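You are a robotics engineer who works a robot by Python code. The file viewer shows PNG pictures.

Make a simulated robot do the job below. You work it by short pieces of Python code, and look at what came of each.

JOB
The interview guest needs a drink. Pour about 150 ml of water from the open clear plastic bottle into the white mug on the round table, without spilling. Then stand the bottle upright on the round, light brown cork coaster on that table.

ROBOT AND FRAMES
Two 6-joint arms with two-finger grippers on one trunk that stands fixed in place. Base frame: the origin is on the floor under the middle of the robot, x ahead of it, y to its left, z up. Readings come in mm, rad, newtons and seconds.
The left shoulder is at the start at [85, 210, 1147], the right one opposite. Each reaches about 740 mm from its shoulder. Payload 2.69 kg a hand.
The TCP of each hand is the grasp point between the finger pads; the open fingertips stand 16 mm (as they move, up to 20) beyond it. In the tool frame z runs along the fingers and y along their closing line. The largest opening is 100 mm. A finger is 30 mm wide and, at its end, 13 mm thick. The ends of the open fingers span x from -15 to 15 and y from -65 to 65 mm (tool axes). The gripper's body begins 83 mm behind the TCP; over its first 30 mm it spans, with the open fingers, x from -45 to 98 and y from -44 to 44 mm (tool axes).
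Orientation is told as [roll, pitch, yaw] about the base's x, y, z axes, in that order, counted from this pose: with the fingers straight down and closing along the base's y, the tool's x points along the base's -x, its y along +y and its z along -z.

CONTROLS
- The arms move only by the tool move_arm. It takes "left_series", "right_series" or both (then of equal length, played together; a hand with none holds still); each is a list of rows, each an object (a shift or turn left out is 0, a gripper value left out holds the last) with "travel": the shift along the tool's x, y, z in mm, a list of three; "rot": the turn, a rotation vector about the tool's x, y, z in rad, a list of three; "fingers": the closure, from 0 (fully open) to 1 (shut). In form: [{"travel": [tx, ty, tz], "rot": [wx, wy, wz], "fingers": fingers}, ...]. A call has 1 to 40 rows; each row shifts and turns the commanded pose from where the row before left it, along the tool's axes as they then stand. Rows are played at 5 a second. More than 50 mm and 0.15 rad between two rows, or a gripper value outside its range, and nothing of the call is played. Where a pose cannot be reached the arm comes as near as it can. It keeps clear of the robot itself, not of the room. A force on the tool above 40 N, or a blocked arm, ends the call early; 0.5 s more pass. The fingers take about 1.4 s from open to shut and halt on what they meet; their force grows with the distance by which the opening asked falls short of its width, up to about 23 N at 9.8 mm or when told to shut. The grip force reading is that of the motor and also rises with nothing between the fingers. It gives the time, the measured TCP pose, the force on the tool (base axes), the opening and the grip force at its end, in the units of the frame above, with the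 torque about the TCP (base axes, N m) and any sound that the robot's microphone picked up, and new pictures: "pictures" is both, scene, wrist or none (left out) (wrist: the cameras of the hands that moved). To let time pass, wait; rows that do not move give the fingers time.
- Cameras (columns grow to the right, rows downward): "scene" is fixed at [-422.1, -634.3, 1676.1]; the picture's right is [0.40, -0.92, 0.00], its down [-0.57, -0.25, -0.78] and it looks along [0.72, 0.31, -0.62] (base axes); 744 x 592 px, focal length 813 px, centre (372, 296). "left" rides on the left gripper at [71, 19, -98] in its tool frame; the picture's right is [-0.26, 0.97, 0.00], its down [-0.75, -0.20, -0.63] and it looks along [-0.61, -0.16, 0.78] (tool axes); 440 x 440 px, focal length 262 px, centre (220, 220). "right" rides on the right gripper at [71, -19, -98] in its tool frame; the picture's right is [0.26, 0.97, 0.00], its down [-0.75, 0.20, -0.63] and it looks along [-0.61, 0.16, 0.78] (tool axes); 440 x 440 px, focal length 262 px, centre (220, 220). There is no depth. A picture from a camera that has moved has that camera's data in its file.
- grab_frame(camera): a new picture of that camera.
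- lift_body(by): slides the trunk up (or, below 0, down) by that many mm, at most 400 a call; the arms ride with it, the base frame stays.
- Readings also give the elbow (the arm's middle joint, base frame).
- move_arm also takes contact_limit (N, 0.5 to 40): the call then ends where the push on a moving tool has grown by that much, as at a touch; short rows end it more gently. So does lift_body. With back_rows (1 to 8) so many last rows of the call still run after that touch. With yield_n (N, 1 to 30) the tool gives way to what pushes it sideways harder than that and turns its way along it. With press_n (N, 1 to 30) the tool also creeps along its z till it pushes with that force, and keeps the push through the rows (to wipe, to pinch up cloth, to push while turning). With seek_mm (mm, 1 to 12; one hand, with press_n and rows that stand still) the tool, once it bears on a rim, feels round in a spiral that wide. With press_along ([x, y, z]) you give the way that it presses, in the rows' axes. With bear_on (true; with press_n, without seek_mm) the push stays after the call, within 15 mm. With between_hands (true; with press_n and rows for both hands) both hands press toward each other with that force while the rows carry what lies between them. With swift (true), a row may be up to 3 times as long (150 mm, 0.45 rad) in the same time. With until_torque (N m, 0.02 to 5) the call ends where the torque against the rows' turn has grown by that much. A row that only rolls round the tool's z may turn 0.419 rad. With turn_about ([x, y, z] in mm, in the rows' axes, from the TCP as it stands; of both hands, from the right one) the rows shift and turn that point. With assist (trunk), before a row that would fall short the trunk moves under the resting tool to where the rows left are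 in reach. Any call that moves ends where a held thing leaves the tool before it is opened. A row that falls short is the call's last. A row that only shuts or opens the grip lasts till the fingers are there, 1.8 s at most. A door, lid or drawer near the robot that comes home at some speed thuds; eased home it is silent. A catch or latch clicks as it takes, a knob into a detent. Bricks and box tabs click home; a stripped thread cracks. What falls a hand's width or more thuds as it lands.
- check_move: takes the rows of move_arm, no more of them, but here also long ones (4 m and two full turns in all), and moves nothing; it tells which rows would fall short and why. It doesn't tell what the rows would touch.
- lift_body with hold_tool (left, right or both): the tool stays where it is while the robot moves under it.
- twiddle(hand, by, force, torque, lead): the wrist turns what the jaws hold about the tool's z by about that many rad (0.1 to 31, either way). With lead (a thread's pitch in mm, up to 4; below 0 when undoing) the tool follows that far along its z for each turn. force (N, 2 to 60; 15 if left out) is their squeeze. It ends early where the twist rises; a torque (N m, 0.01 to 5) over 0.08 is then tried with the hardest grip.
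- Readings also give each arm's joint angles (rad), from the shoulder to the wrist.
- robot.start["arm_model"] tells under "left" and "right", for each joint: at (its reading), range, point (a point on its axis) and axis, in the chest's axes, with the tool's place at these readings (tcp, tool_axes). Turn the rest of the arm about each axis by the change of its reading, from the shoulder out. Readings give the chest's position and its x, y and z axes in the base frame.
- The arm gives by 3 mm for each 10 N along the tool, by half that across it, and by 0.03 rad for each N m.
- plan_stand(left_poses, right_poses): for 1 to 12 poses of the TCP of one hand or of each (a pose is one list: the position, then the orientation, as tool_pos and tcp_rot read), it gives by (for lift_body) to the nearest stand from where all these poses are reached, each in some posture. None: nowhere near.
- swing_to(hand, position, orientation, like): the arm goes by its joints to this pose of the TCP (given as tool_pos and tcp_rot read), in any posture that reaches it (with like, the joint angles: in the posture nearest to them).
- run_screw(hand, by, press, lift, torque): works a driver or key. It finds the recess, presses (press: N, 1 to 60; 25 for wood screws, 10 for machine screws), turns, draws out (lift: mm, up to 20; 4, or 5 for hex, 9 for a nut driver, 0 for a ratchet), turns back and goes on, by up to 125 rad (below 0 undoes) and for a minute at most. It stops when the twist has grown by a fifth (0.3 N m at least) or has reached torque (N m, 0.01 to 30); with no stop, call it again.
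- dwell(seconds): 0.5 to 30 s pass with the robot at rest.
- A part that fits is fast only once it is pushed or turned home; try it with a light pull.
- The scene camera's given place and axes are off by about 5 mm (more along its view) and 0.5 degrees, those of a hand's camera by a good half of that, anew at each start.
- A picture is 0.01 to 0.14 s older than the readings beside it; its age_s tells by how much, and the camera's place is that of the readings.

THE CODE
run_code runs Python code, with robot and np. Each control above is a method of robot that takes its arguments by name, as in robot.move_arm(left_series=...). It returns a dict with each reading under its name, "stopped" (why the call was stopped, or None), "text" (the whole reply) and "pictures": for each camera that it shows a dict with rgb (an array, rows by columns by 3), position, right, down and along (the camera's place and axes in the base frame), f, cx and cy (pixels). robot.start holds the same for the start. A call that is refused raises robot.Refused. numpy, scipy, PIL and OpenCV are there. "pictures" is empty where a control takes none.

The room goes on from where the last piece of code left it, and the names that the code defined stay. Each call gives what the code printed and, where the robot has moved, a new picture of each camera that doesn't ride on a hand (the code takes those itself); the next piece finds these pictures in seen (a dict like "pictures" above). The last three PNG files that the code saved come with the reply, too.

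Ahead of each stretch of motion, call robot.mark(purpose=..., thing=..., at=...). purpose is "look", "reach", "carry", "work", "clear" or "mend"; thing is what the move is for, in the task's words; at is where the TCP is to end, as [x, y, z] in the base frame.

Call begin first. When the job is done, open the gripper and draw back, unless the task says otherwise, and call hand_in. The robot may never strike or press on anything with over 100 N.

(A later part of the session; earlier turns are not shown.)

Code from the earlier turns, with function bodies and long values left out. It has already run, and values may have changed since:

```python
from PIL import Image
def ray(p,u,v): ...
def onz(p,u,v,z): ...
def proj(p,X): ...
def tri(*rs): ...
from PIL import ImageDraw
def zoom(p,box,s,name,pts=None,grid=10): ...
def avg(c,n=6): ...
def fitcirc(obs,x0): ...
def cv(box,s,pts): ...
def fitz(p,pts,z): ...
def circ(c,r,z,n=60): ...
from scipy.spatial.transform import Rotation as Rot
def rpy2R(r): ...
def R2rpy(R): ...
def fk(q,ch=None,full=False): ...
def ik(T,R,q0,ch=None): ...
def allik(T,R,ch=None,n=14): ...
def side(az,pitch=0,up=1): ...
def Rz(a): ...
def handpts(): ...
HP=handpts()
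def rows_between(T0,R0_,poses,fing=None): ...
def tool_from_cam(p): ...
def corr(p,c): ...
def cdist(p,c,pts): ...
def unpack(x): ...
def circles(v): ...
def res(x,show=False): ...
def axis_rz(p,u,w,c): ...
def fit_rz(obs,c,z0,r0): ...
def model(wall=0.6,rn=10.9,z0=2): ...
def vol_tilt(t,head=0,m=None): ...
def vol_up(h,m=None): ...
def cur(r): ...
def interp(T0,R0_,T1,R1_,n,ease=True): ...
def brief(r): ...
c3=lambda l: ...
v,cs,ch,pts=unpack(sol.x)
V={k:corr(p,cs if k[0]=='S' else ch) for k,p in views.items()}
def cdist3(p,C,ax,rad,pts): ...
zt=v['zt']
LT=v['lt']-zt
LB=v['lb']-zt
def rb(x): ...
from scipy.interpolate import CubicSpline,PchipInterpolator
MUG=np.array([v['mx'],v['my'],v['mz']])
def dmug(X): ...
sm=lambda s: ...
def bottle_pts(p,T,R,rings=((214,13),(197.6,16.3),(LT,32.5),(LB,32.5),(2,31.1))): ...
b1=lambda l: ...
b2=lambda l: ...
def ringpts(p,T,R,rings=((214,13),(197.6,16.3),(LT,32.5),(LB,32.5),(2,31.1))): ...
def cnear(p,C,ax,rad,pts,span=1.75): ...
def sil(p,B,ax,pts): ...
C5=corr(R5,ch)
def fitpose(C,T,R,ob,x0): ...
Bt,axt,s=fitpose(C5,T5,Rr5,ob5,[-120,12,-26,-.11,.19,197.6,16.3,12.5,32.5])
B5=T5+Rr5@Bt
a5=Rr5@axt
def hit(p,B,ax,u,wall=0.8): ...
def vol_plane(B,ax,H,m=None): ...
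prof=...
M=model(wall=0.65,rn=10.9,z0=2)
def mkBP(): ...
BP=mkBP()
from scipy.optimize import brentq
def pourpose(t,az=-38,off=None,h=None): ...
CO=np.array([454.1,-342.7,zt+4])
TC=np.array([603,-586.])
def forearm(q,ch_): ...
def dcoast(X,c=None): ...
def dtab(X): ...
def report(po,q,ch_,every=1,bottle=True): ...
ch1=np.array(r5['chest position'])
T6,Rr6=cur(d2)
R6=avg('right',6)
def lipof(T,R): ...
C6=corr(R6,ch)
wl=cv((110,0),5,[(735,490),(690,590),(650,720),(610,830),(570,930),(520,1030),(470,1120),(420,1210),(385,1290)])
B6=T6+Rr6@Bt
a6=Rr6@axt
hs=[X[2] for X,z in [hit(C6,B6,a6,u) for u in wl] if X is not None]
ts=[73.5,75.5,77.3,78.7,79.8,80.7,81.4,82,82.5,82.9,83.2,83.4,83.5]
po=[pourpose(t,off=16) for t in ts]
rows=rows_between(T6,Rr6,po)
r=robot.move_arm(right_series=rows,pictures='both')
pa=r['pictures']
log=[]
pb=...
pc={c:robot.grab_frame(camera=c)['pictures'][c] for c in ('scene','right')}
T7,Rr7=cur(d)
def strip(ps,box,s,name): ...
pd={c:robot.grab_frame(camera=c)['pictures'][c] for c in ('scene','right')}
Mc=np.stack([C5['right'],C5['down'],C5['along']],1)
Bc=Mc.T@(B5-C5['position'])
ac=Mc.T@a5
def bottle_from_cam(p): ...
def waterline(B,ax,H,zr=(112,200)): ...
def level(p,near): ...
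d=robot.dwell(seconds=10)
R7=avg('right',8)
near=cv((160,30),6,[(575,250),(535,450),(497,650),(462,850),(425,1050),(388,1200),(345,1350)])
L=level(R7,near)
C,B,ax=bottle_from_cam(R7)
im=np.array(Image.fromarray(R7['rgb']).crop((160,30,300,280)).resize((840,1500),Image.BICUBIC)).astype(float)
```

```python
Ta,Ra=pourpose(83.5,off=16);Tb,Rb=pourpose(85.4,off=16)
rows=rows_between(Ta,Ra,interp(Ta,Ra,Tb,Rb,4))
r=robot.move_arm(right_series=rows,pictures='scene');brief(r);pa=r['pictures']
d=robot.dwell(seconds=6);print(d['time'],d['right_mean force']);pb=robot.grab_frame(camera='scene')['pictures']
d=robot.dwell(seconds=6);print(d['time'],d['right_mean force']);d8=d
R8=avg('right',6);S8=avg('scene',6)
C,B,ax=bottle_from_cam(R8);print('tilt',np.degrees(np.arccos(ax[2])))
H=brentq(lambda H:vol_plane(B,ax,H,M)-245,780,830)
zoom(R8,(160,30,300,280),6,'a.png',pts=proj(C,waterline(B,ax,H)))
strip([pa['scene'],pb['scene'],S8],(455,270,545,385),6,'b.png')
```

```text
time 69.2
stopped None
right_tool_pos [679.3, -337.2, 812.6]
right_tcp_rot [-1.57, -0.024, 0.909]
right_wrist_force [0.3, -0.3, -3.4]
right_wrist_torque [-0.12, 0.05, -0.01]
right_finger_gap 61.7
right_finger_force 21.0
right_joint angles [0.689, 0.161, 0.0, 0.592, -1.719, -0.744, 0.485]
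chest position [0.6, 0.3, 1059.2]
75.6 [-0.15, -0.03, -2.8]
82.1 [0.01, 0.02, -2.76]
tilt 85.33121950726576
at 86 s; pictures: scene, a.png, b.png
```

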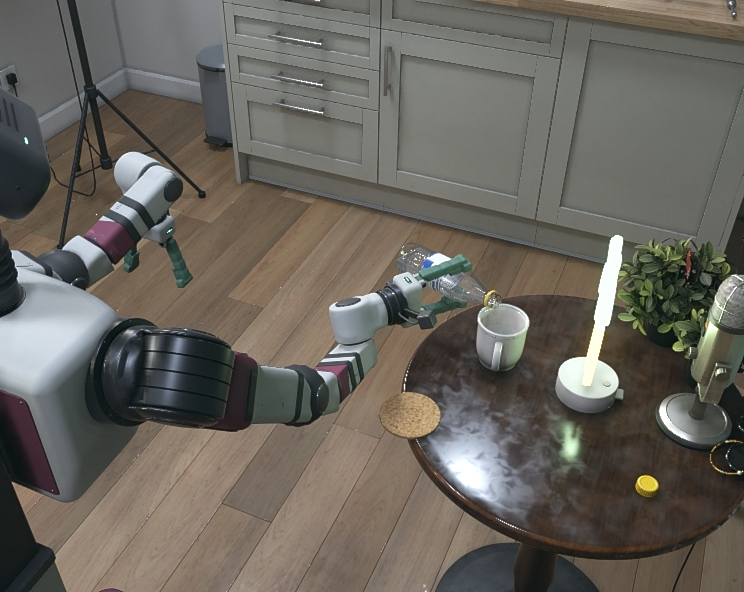

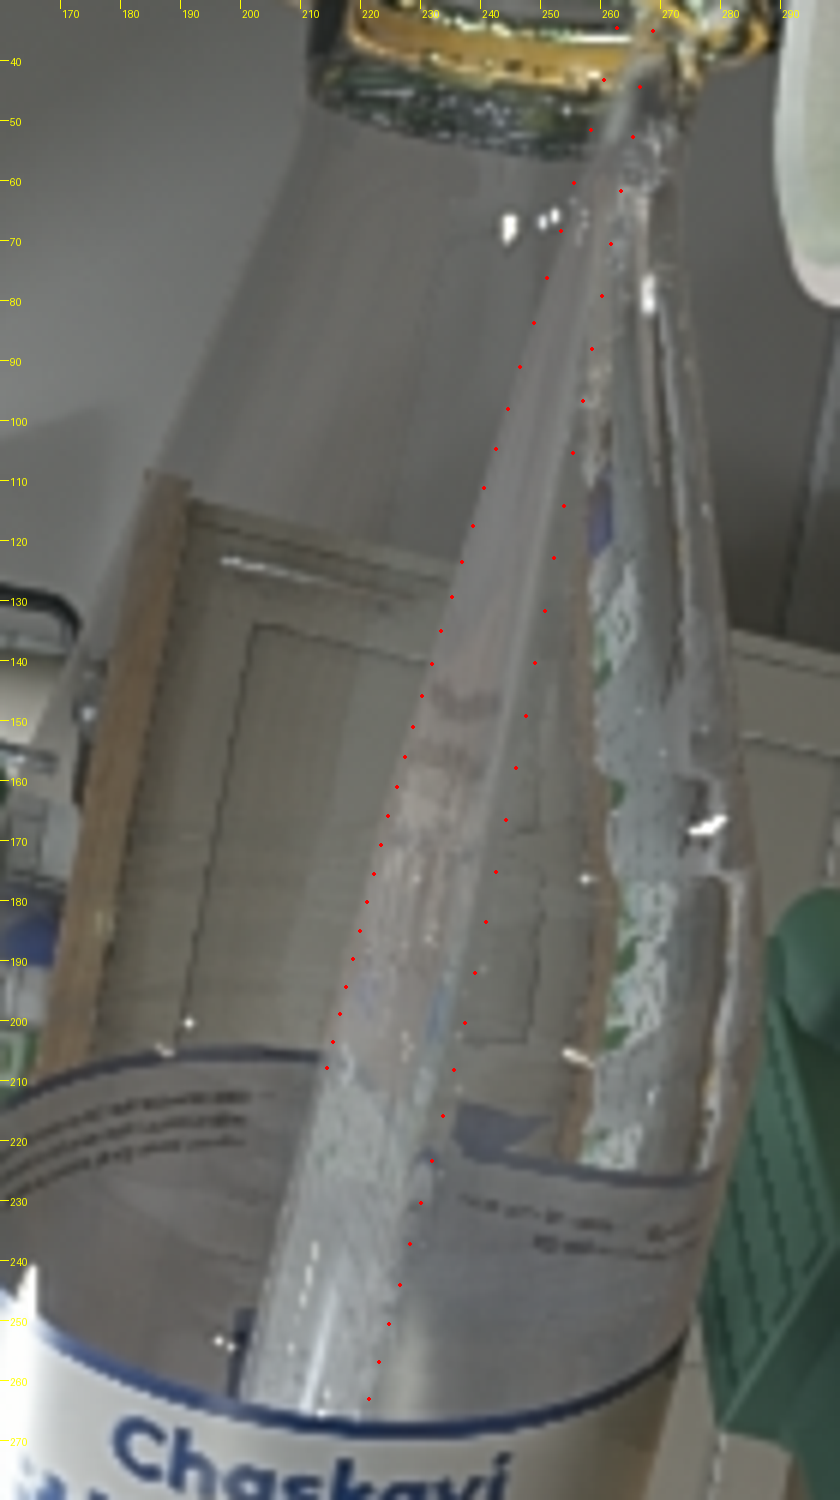

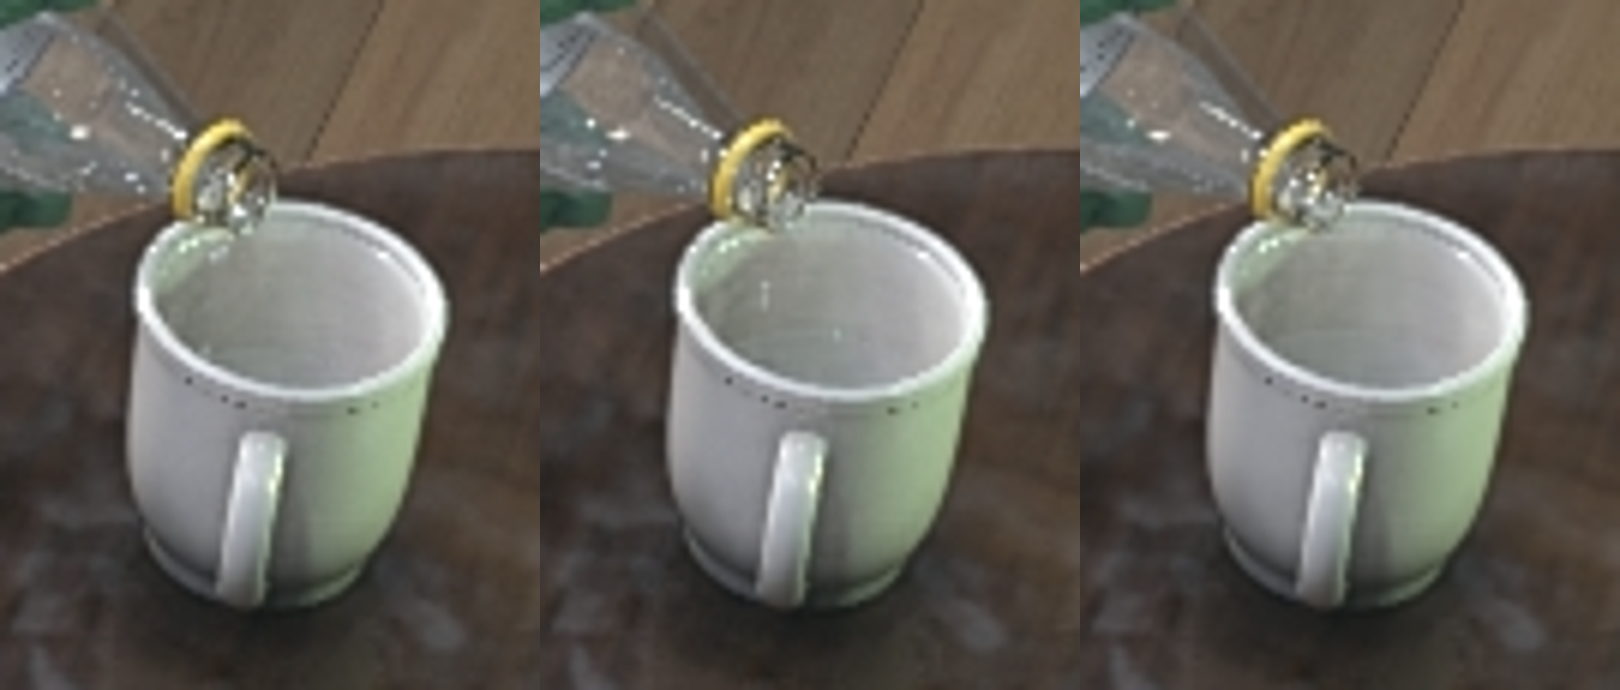

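```python
S8=avg('scene',16);VS=corr(S8,cs)
box=(470,295,540,345);im=np.array(Image.fromarray(S8['rgb']).crop(box).resize((1400,1000),Image.BICUBIC)).astype(float)
im=Image.fromarray(np.clip((im-150)*3+100,0,255).astype(np.uint8));dr=ImageDraw.Draw(im)
for z_,col in ((735,(255,0,0)),(745,(0,0,255)),(755,(0,160,0))):
    for q in proj(VS,circ(MUG[:2],39.5,z_,40)):
        x=(q[0]-box[0])*20;y=(q[1]-box[1])*20;dr.ellipse([x-2,y-2,x+2,y+2],fill=col)
im.save('a.png')
ms=cv((0,85),11,[(8,400),(35,520),(70,660),(110,780),(160,880),(225,950),(800,480),(803,530)])
print(sil(V['R1'],np.array([*MUG[:2],zt]),np.array([0,0,1.]),ms).round(1).tolist())
print(sil(V['R2'],np.array([*MUG[:2],zt]),np.array([0,0,1.]),cv((0,0),4,[(116,175),(122,260),(135,360),(143,450),(135,500)])).round(1).tolist())
print(level(R8,cv((160,30),6,[(560,450),(523,650),(487,850),(452,1050),(420,1200),(380,1350)])))
```

```text
[[41.5, 80.5], [41.9, 65.5], [42.1, 47.0], [41.1, 30.1], [38.6, 14.9], [33.4, 3.3], [41.8, 74.2], [41.6, 67.1]]
[[43.4, 86.4], [42.0, 68.6], [41.3, 45.9], [39.9, 23.1], [36.2, 9.2]]
{'H': np.float64(810.6597542844479), 'sd': np.float64(0.3420030877727006), 'V': np.float64(251.60047181152953), 'tilt': np.float64(85.33121950726576), 'head': np.float64(1.9544910401031075)}
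at 93 s; pictures: a.png
```

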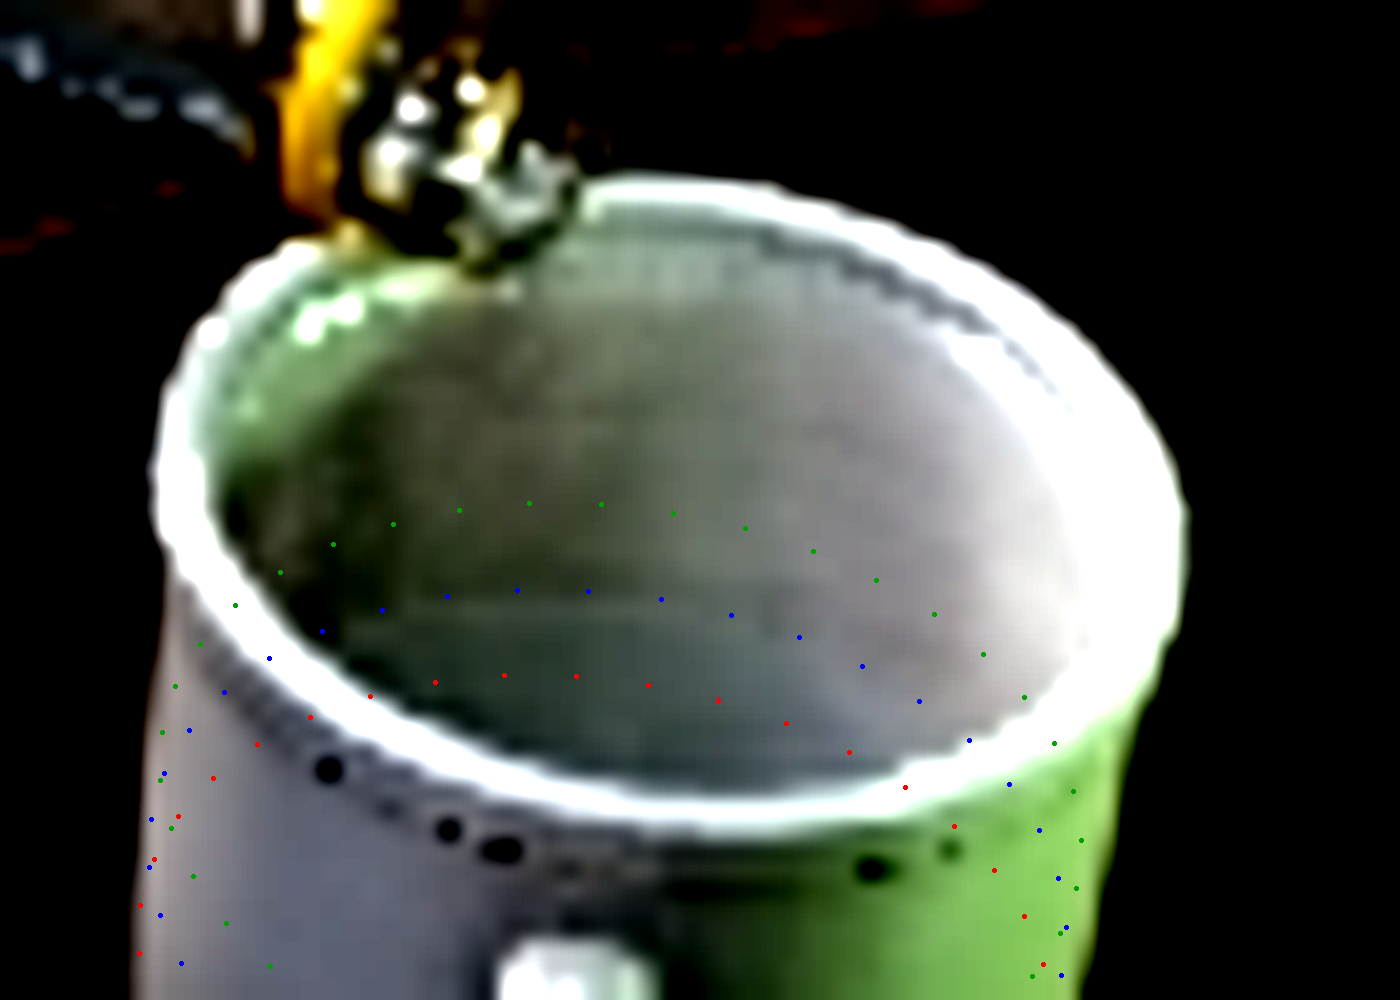

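```python
T8,Rr8=cur(d8)
def Qof():
    yp=np.array([0,1.,0]);yp-=(yp@axt)*axt;yp/=np.linalg.norm(yp);return np.stack([axt,yp,np.cross(axt,yp)],1)
Q=Qof()
def RB(az,t): return side(az)@Rz(np.radians(t))@Q.T
def by_base(xy,clear,az,t):
    R=RB(az,t);low=(BP@R.T)[:,2].min();b=R@Bt
    return np.array([xy[0]-b[0],xy[1]-b[1],zt+clear-low])
a8=Rr8@axt;az8=np.degrees(np.arctan2(a8[1],a8[0]))+90;t8=np.degrees(np.arccos(a8[2]));print(az8,t8,Rot.from_matrix(RB(az8,t8).T@Rr8).as_rotvec())
SPOT=np.array([424,-548.])
WP=[(0,T8,az8,t8),(4,T8+[0,0,1],az8,74),(9,np.array([672,-330,838.]),az8,56),(14,np.array([610,-340,858.]),-26,48),(19,np.array([510,-410,858.]),-33,45),(24,by_base([446,-490],42,-40,38),-40,38),(29,by_base([426,-541],18,-41,22),-41,22),(34,by_base(SPOT,9,-40,5),-40,5),(37,by_base(SPOT,8,-40,0),-40,0)]
tt=[w[0] for w in WP];YY=np.array([np.r_[w[1],w[2],w[3]] for w in WP]);print(YY.round())
sp=PchipInterpolator([-1]+tt+[38],np.r_[YY[:1],YY,YY[-1:]])
back=[(sp(i)[:3],RB(*sp(i)[3:])) for i in range(1,38)]
qn=np.array(d8['right_joint angles']);report(back,qn,ch1,2)
def dlamp(X): return np.hypot(np.maximum(np.abs(X[:,0]-626)-85,0),X[:,1]+593).min()
print('lamp',min(min(dlamp(T+BP@R.T),dlamp(T+HP@R.T)) for T,R in back),'hand-coaster',min(dcoast(T+HP@R.T) for T,R in back))
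rows=rows_between(T8,Rr8,back);print(max(np.linalg.norm(x['travel']) for x in rows),max(np.linalg.norm(x['rot']) for x in rows))
print(robot.check_move(right_series=rows)['text'])
```

```text
-22.786504194507074 85.2993381932048 [ 0.00530434 -0.00058148  0.00143725]
[[ 679. -337.  813.  -23.   85.]
 [ 679. -337.  814.  -23.   74.]
 [ 672. -330.  838.  -23.   56.]
 [ 610. -340.  858.  -26.   48.]
 [ 510. -410.  858.  -33.   45.]
 [ 392. -546.  859.  -40.   38.]
 [ 391. -573.  846.  -41.   22.]
 [ 413. -553.  837.  -40.    5.]
 [ 420. -544.  834.  -40.    0.]]
0 [ 679. -337.  813.] mug b/h 12 39 tab b/h/f 77 49 95 coast b/f 178 92 [ 0.69  0.16  0.    0.59 -1.72 -0.75  0.46] 0.0
2 [ 679. -337.  813.] mug b/h 17 32 tab b/h/f 71 47 90 coast b/f 179 86 [ 0.7   0.17  0.    0.56 -1.78 -0.76  0.42] 0.0
4 [ 679. -336.  816.] mug b/h 24 25 tab b/h/f 66 46 86 coast b/f 180 83 [ 0.7   0.17  0.    0.54 -1.84 -0.77  0.35] 0.0
6 [ 676. -333.  827.] mug b/h 36 19 tab b/h/f 65 55 90 coast b/f 184 85 [ 0.68  0.17  0.    0.6  -1.86 -0.77  0.2 ] 0.0
8 [ 672. -330.  838.] mug b/h 45 14 tab b/h/f 64 65 94 coast b/f 187 88 [ 0.64  0.17  0.    0.69 -1.85 -0.76  0.05] 0.0
10 [ 656. -332.  848.] mug b/h 49 14 tab b/h/f 61 76 101 coast b/f 178 90 [ 0.57  0.16  0.    0.85 -1.79 -0.75 -0.13] 0.0
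12 [ 626. -337.  857.] mug b/h 51 18 tab b/h/f 57 84 112 coast b/f 157 93 [ 0.46  0.14  0.    1.05 -1.72 -0.75 -0.32] 0.0
14 [ 593. -347.  858.] mug b/h 49 24 tab b/h/f 52 84 118 coast b/f 129 92 [ 0.36  0.13  0.    1.21 -1.67 -0.76 -0.44] 0.0
16 [ 553. -374.  858.] mug b/h 43 30 tab b/h/f 50 81 116 coast b/f 93 86 [ 0.24  0.16  0.    1.37 -1.6  -0.78 -0.52] 0.0
18 [ 510. -410.  858.] mug b/h 40 59 tab b/h/f 49 79 113 coast b/f 60 87 [ 0.11  0.23  0.    1.51 -1.52 -0.81 -0.57] 0.0
20 [ 453. -467.  858.] mug b/h 39 132 tab b/h/f 47 79 110 coast b/f 50 108 [-0.05  0.39  0.    1.63 -1.41 -0.85 -0.55] 0.0
22 [ 401. -530.  859.] mug b/h 87 174 tab b/h/f 44 78 115 coast b/f 84 160 [-0.22  0.6   0.    1.66 -1.32 -0.92 -0.43] 0.0
24 [ 391. -555.  858.] mug b/h 109 183 tab b/h/f 39 76 113 coast b/f 105 180 [-0.25  0.68  0.    1.6  -1.31 -0.92 -0.39] 0.0
26 [ 391. -568.  852.] mug b/h 125 179 tab b/h/f 28 68 107 coast b/f 117 190 [-0.25  0.72  0.    1.52 -1.37 -0.9  -0.38] 0.0
28 [ 391. -573.  846.] mug b/h 139 172 tab b/h/f 18 62 105 coast b/f 127 200 [-0.25  0.73  0.    1.47 -1.44 -0.88 -0.4 ] 0.0
30 [ 397. -568.  842.] mug b/h 144 156 tab b/h/f 12 60 102 coast b/f 130 199 [-0.24  0.73  0.    1.44 -1.51 -0.85 -0.47] 0.0
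32 [ 409. -557.  839.] mug b/h 142 136 tab b/h/f 10 59 96 coast b/f 128 192 [-0.22  0.71  0.    1.41 -1.57 -0.82 -0.55] 0.0
34 [ 416. -549.  836.] mug b/h 141 123 tab b/h/f 8 59 92 coast b/f 127 186 [-0.2   0.7   0.    1.4  -1.61 -0.81 -0.62] 0.0
36 [ 420. -544.  834.] mug b/h 140 115 tab b/h/f 8 59 89 coast b/f 126 182 [-0.19  0.69  0.    1.39 -1.64 -0.8  -0.66] 0.0
lamp 93.4613772474623 hand-coaster 70.8330896842834
45.046103203510945 0.07051008790860203
every row is in reach
at 93 s; pictures: scene
```

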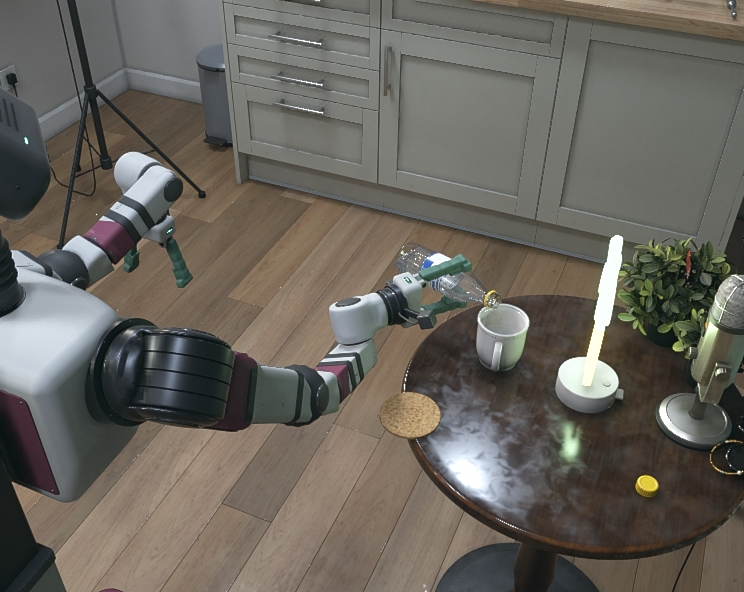

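```python
WP=[(0,T8,az8,t8),(4,T8+[0,0,3],az8,74),(9,np.array([672,-328,848.]),az8,56),(14,np.array([610,-338,868.]),-26,48),(19,np.array([520,-400,866.]),-33,46),(26,by_base([440,-505],30,-40,39),-40,39),(31,by_base([425,-544],11,-41,24),-41,24),(37,by_base(SPOT,8,-40,5),-40,5),(40,by_base(SPOT,7,-40,0),-40,0)]
tt=[w[0] for w in WP];YY=np.array([np.r_[w[1],w[2],w[3]] for w in WP])
sp=PchipInterpolator([-1]+tt+[41],np.r_[YY[:1],YY,YY[-1:]])
back=[(sp(i)[:3],RB(*sp(i)[3:])) for i in range(1,41)]
print(min(dcoast(T+BP@R.T) for T,R in back),min(dmug(T+HP@R.T) for T,R in back),min(dmug(T+BP@R.T) for T,R in back),min(dtab(T+BP@R.T) for T,R in back))
rows=rows_between(T8,Rr8,back);print(max(np.linalg.norm(x['travel']) for x in rows))
robot.mark(purpose='mend',thing='set the bottle down to free the hand for the cork coaster',at=(back[-1][0]-[0,0,7]).tolist())
r=robot.move_arm(right_series=rows);brief(r);r9=r
R9=avg('right',6);S9=avg('scene',6);T9,Rr9=cur(r)
print(T9-back[-1][0])
zoom(R9,(110,0,330,420),3,'a.png',pts=ringpts(corr(R9,ch),T9,Rr9,((198.6,15.9),(LT,31.9),(LB,31.9))),grid=20)
zoom(S9,(480,350,580,500),8,'b.png',pts=ringpts(corr(S9,cs),T9,Rr9))
```

```text
53.62395380034859 18.113399855517585 12.448566536284668 7.0
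39.14610927121902
time 101.0
stopped None
right_tool_pos [419.1, -545.6, 832.1]
right_tcp_rot [-2.729, 1.285, -0.304]
right_wrist_force [-0.3, -0.4, -2.4]
right_wrist_torque [-0.01, 0.03, 0.02]
right_finger_gap 61.1
right_finger_force 20.9
right_joint angles [-0.194, 0.681, 0.0, 1.386, -1.641, -0.799, -0.648]
chest position [0.2, 0.1, 1059.2]
[-1.20004826 -1.53631485 -1.30780321]
at 101 s; pictures: scene, a.png, b.png
```

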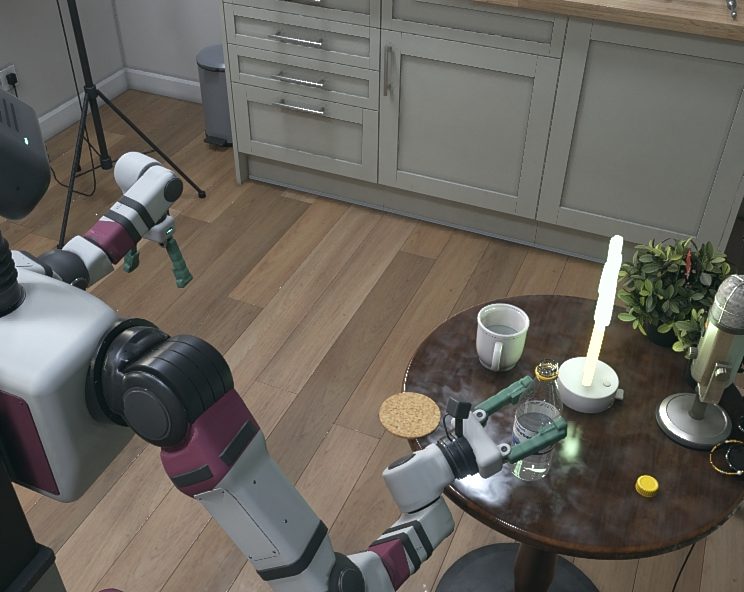

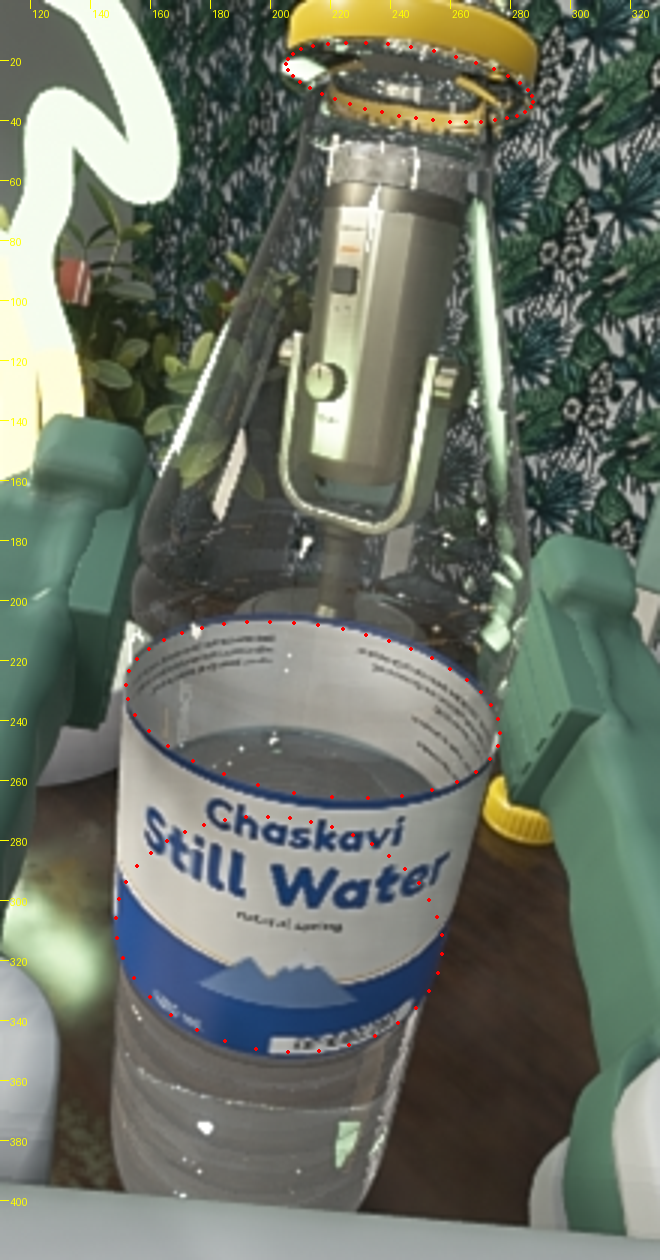

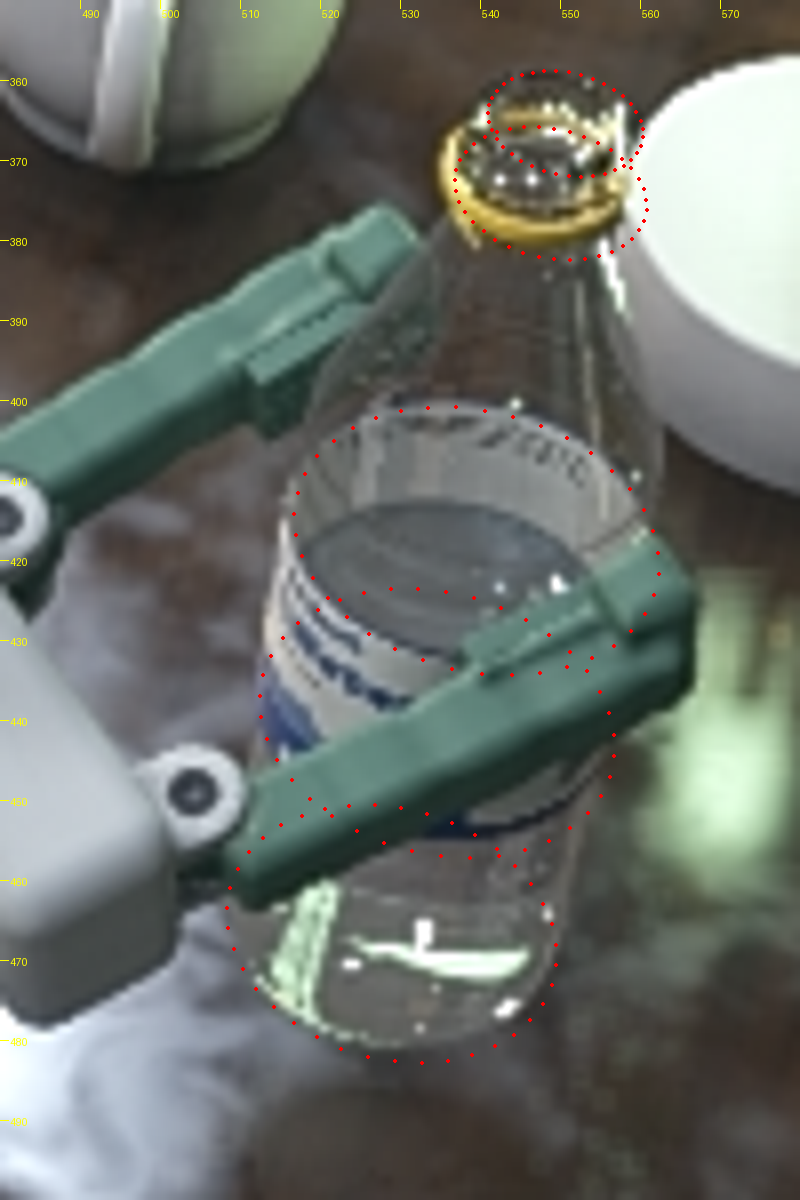

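```python
C,B,ax=bottle_from_cam(R9)
def far_level(C,B,ax,pts,rad=30.7):
    o_=[]
    for u in pts:
        o,d=ray(C,*u);t=np.arange(40,300,.05);X=o+t[:,None]*d;z=(X-B)@ax;rr=np.linalg.norm(X-B-z[:,None]*ax,axis=1);o_.append(z[rr<rad][-1])
    return np.array(o_)
zl=far_level(C,B,ax,cv((110,0),3,[(190,738),(240,729),(290,729),(350,742),(410,768)]));print(zl.round(1),'poured',vol_up(138.5,M)-vol_up(np.median(zl),M))
dn=Rr9.T@np.array([0,0,-2.])
r=robot.move_arm(right_series=[{'travel':dn.tolist()} for i in range(8)],contact_limit=3);brief(r);r10=r
d=robot.dwell(seconds=0.6);print(d['right_mean force'],d['right_tool_pos'])
R10=avg('right',4);T10,Rr10=cur(d)
zoom(R10,(110,0,330,420),3,'a.png',pts=ringpts(corr(R10,ch),T10,Rr10,((198.6,15.9),(LT,31.9),(LB,31.9))),grid=20)
print((T10+BP@Rr10.T)[:,2].min())
```

```text
[87.5 87.1 87.  86.7 87.1] poured 151.5769420877967
time 102.7
stopped stopped in row 6 (right hand): the force on the tool changed by as much as was asked; the commanded pose now lies on the row's line, as far along as the tool got
right_tool_pos [420.5, -544.9, 824.2]
right_tcp_rot [-2.728, 1.288, -0.305]
right_wrist_force [0.1, 0.0, -1.9]
right_wrist_torque [0.0, 0.0, 0.0]
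right_finger_gap 61.1
right_finger_force 20.9
right_joint angles [-0.185, 0.67, 0.0, 1.356, -1.674, -0.799, -0.618]
chest position [1.0, -0.2, 1059.8]
[-0.12, 0.55, -2.78] [420.7, -544.9, 824.2]
696.0916379146918
at 103 s; pictures: scene, a.png
```

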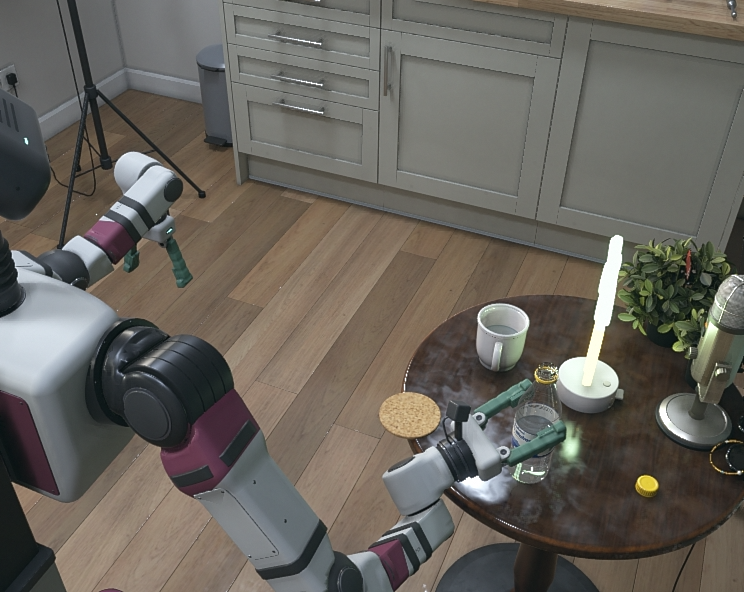

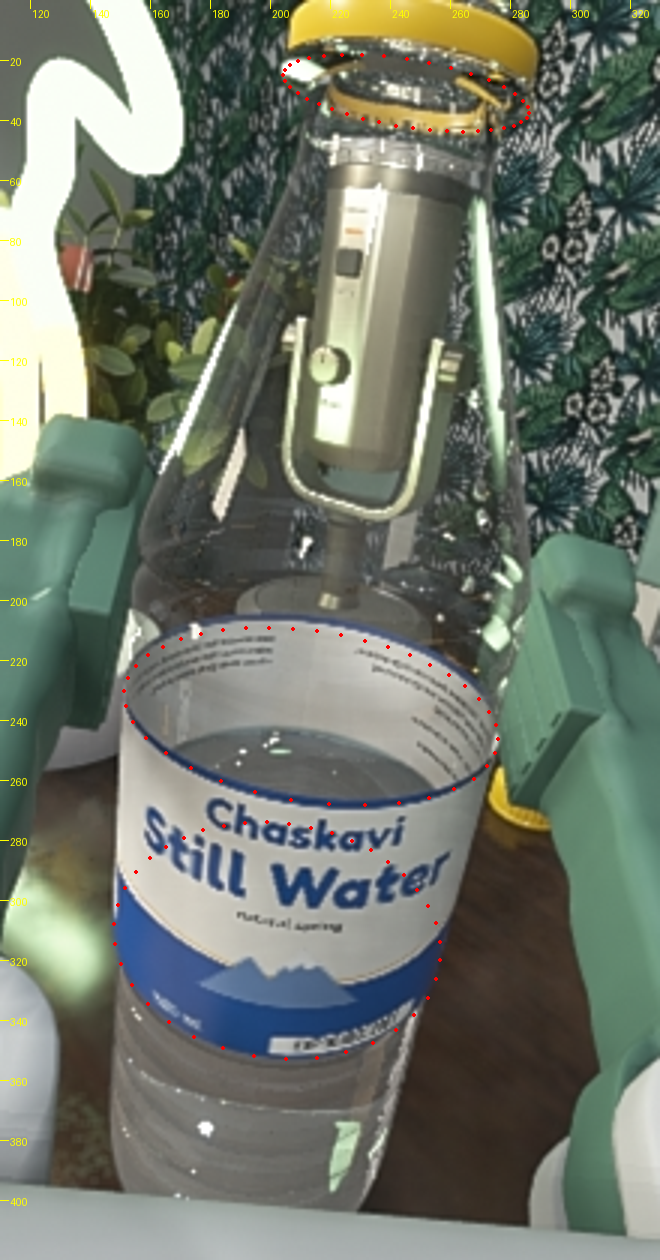

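```python
r=robot.move_arm(right_series=[{'travel':(Rr10.T@np.array([0,0,-1.3])).tolist()},{},{},{}]);print(r['right_mean force'],r['right_tool_pos'],r['stopped'])
T11,Rr11=cur(r);qn=np.array(r['right_joint angles']);ch1=np.array(r['chest position'])
BOT=(T11+Rr11@Bt)[:2];print('bottle at',BOT)
def dbot(X): 
    z=X[:,2]-zt;return np.hypot(np.maximum(np.hypot(*(X[:,:2]-BOT).T)-np.interp(z,*prof.T),0),np.maximum(z-214,0)).min()
def handpts2(f):
    g=50*(1-f);o=[]
    for sg in (-1,1):
        for x in (-15,0,15):
            for z,y0,y1 in ((19,g,g+14),(0,g,g+16),(-20,g,g+20),(-50,(g+40)/2,(g+40)/2+20),(-83,35,62)):
                o+=[[x,sg*y0,z],[x,sg*y1,z]]
    for x in (-45,45):
        for y in (-60,0,60):
            for z in (-83,-113):o.append([x,y,z])
    for y in (-40,2):
        for z in (-83,-113):o.append([98,y,z])
    return np.array(o,float)
def path(WP):
    tt=[w[0] for w in WP];Rr_=WP[0][2]
    YY=np.array([np.r_[w[1],Rot.from_matrix(Rr_.T@w[2]).as_rotvec(),w[3]] for w in WP])
    sp=PchipInterpolator([-1]+tt+[tt[-1]+1],np.r_[YY[:1],YY,YY[-1:]])
    ys=[sp(i) for i in range(1,tt[-1]+1)]
    return [(y[:3],Rr_@Rot.from_rotvec(y[3:6]).as_matrix()) for y in ys],[float(np.clip(y[6],0,1)) for y in ys]
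def report2(po,fg,q,ch_,every=1):
    for i,((T,R),f) in enumerate(zip(po,fg)):
        q,e=ik(T,R,q,ch_);H=T+handpts2(f)@R.T;F=forearm(q,ch_)
        if i%every==0 or i==len(po)-1: print(i,T.round(),round(f,2),'bot',round(dbot(H)),'mug',round(dmug(H)),'tab h/f',round(dtab(H)),round(dtab(F)),'coast h/f',round(dcoast(H)),round(dcoast(F)),q.round(2),round(e,1))
    return q
Rd=side(-52,50);hd=Rr11[:,2]*[1,1,0];hd/=np.linalg.norm(hd)
Td=np.array([458,-367,738.])
WP=[(0,T11,Rr11,0.05),(5,T11-68*hd+[0,0,2],Rr11,0.05),(10,np.array([372,-440,815.]),side(-44,14),0.35),(15,np.array([425,-385,778.]),side(-50,40),0.85),(20,Td,Rd,0.92)]
po,fg=path(WP);q=report2(po,fg,qn,ch1)
report2([(Td+[-1,-43,-12],Rd),(Td+[-3,-86,-12],Rd)],[.92,.92],q,ch1)
rows=rows_between(T11,Rr11,po,fg);print(max(np.linalg.norm(x['travel']) for x in rows),max(np.linalg.norm(x['rot']) for x in rows))
print(robot.check_move(right_series=rows)['text'])
```

```text
[0.76, -0.61, 1.3] [420.4, -544.6, 824.3] None
bottle at [ 424.79464824 -547.79444611]
0 [ 415. -542.  825.] 0.05 bot 15 mug 117 tab h/f 47 91 coast h/f 81 184 [-0.2   0.67  0.    1.37 -1.68 -0.81 -0.61] 0.0
1 [ 403. -534.  825.] 0.05 bot 13 mug 125 tab h/f 51 104 coast h/f 83 191 [-0.24  0.65  0.    1.43 -1.67 -0.82 -0.64] 0.0
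2 [ 388. -523.  826.] 0.05 bot 18 mug 135 tab h/f 57 121 coast h/f 88 199 [-0.3   0.64  0.    1.49 -1.67 -0.84 -0.67] 0.0
3 [ 375. -510.  826.] 0.05 bot 28 mug 143 tab h/f 62 136 coast h/f 91 206 [-0.34  0.61  0.    1.55 -1.67 -0.86 -0.69] 0.0
4 [ 370. -499.  826.] 0.05 bot 36 mug 147 tab h/f 65 144 coast h/f 90 207 [-0.36  0.58  0.    1.59 -1.69 -0.86 -0.72] 0.0
5 [ 370. -488.  826.] 0.07 bot 37 mug 145 tab h/f 68 151 coast h/f 88 204 [-0.37  0.55  0.    1.65 -1.64 -0.83 -0.82] 0.0
6 [ 370. -476.  824.] 0.12 bot 41 mug 145 tab h/f 77 163 coast h/f 89 201 [-0.38  0.49  0.    1.75 -1.49 -0.78 -1.06] 0.0
7 [ 371. -464.  821.] 0.19 bot 47 mug 147 tab h/f 89 179 coast h/f 94 199 [-0.38  0.41  0.    1.88 -1.25 -0.76 -1.41] 0.0
8 [ 371. -452.  818.] 0.27 bot 53 mug 150 tab h/f 101 198 coast h/f 100 201 [-0.35  0.31  0.    2.02 -0.99 -0.82 -1.81] 0.0
9 [ 372. -440.  815.] 0.35 bot 60 mug 153 tab h/f 97 216 coast h/f 99 209 [-0.3   0.23  0.    2.12 -0.81 -0.94 -2.08] 0.0
10 [ 377. -428.  810.] 0.45 bot 65 mug 151 tab h/f 91 229 coast h/f 91 215 [-0.24  0.17  0.    2.17 -0.72 -1.07 -2.25] 0.0
11 [ 387. -415.  803.] 0.57 bot 71 mug 143 tab h/f 83 237 coast h/f 80 217 [-0.14  0.12  0.    2.18 -0.66 -1.23 -2.35] 0.0
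12 [ 401. -403.  795.] 0.69 bot 80 mug 134 tab h/f 74 240 coast h/f 70 217 [-0.04  0.09  0.    2.15 -0.63 -1.36 -2.4 ] 0.0
13 [ 414. -392.  786.] 0.79 bot 91 mug 126 tab h/f 64 239 coast h/f 60 215 [ 0.04  0.08  0.    2.1  -0.61 -1.47 -2.4 ] 0.0
14 [ 425. -385.  778.] 0.85 bot 99 mug 120 tab h/f 56 235 coast h/f 52 210 [ 0.1   0.08  0.    2.04 -0.58 -1.53 -2.39] 0.0
15 [ 434. -380.  769.] 0.87 bot 106 mug 115 tab h/f 46 230 coast h/f 42 205 [ 0.14  0.08  0.    1.99 -0.55 -1.57 -2.37] 0.0
16 [ 442. -375.  758.] 0.89 bot 112 mug 110 tab h/f 36 224 coast h/f 32 198 [ 0.17  0.08  0.    1.93 -0.52 -1.59 -2.34] 0.0
17 [ 450. -371.  748.] 0.91 bot 118 mug 105 tab h/f 26 218 coast h/f 22 191 [ 0.2   0.08  0.    1.88 -0.5  -1.6  -2.31] 0.0
18 [ 456. -368.  741.] 0.92 bot 122 mug 102 tab h/f 18 214 coast h/f 14 187 [ 0.22  0.09  0.    1.84 -0.48 -1.6  -2.3 ] 0.0
19 [ 458. -367.  738.] 0.92 bot 123 mug 101 tab h/f 15 212 coast h/f 11 185 [ 0.23  0.09  0.    1.82 -0.47 -1.6  -2.29] 0.0
0 [ 457. -410.  726.] 0.92 bot 82 mug 83 tab h/f 3 182 coast h/f 9 161 [ 0.19  0.24  0.    1.78 -0.32 -1.54 -2.23] 0.0
1 [ 455. -453.  726.] 0.92 bot 41 mug 83 tab h/f 3 166 coast h/f 39 154 [ 0.16  0.39  0.    1.75 -0.17 -1.5  -2.19] 0.0
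20.04250589417831 0.13695956043893603
every row is in reach
at 104 s; pictures: scene
```

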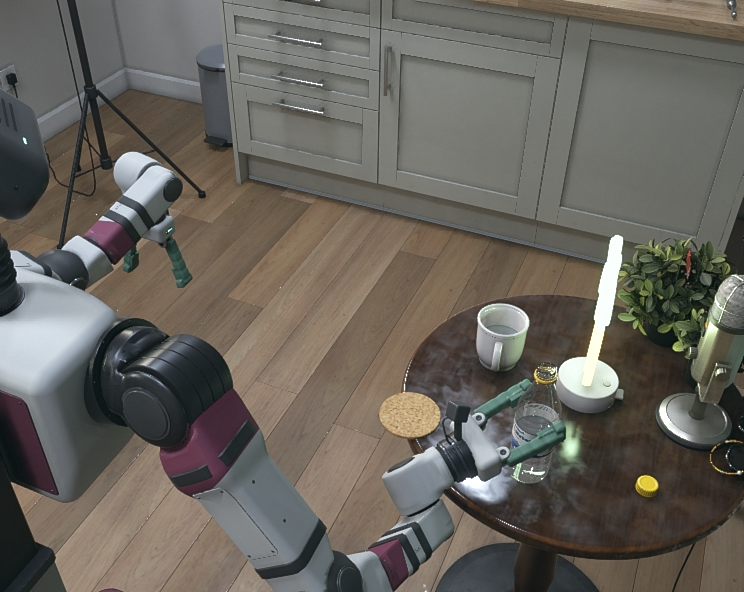

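```python
robot.mark(purpose='mend',thing='cork coaster, displaced to the table edge',at=[458,-367,727])
r=robot.move_arm(right_series=[{'fingers':0.05}]+rows);brief(r);r12=r
R12=avg('right',6);S12=avg('scene',4);T12,Rr12=cur(r)
C=corr(R12,ch)
zoom(R12,(0,0,440,440),3,'a.png',pts=proj(C,np.r_[circ(CO[:2],50.4,CO[2]),circ(TC,291,zt,300)[70:140],circ(BOT,31,zt+2)]),grid=20)
zoom(S12,(340,330,580,500),5,'b.png',grid=20)
```

```text
time 110.5
stopped None
right_tool_pos [455.6, -366.4, 738.4]
right_tcp_rot [0.008, 0.698, 2.242]
right_wrist_force [-0.1, 0.3, 0.9]
right_wrist_torque [0.0, 0.0, 0.0]
right_finger_gap 7.6
right_finger_force 0.1
right_joint angles [0.222, 0.082, 0.0, 1.827, -0.476, -1.606, -2.297]
chest position [0.4, 0.9, 1060.2]
at 110 s; pictures: scene, a.png, b.png
```

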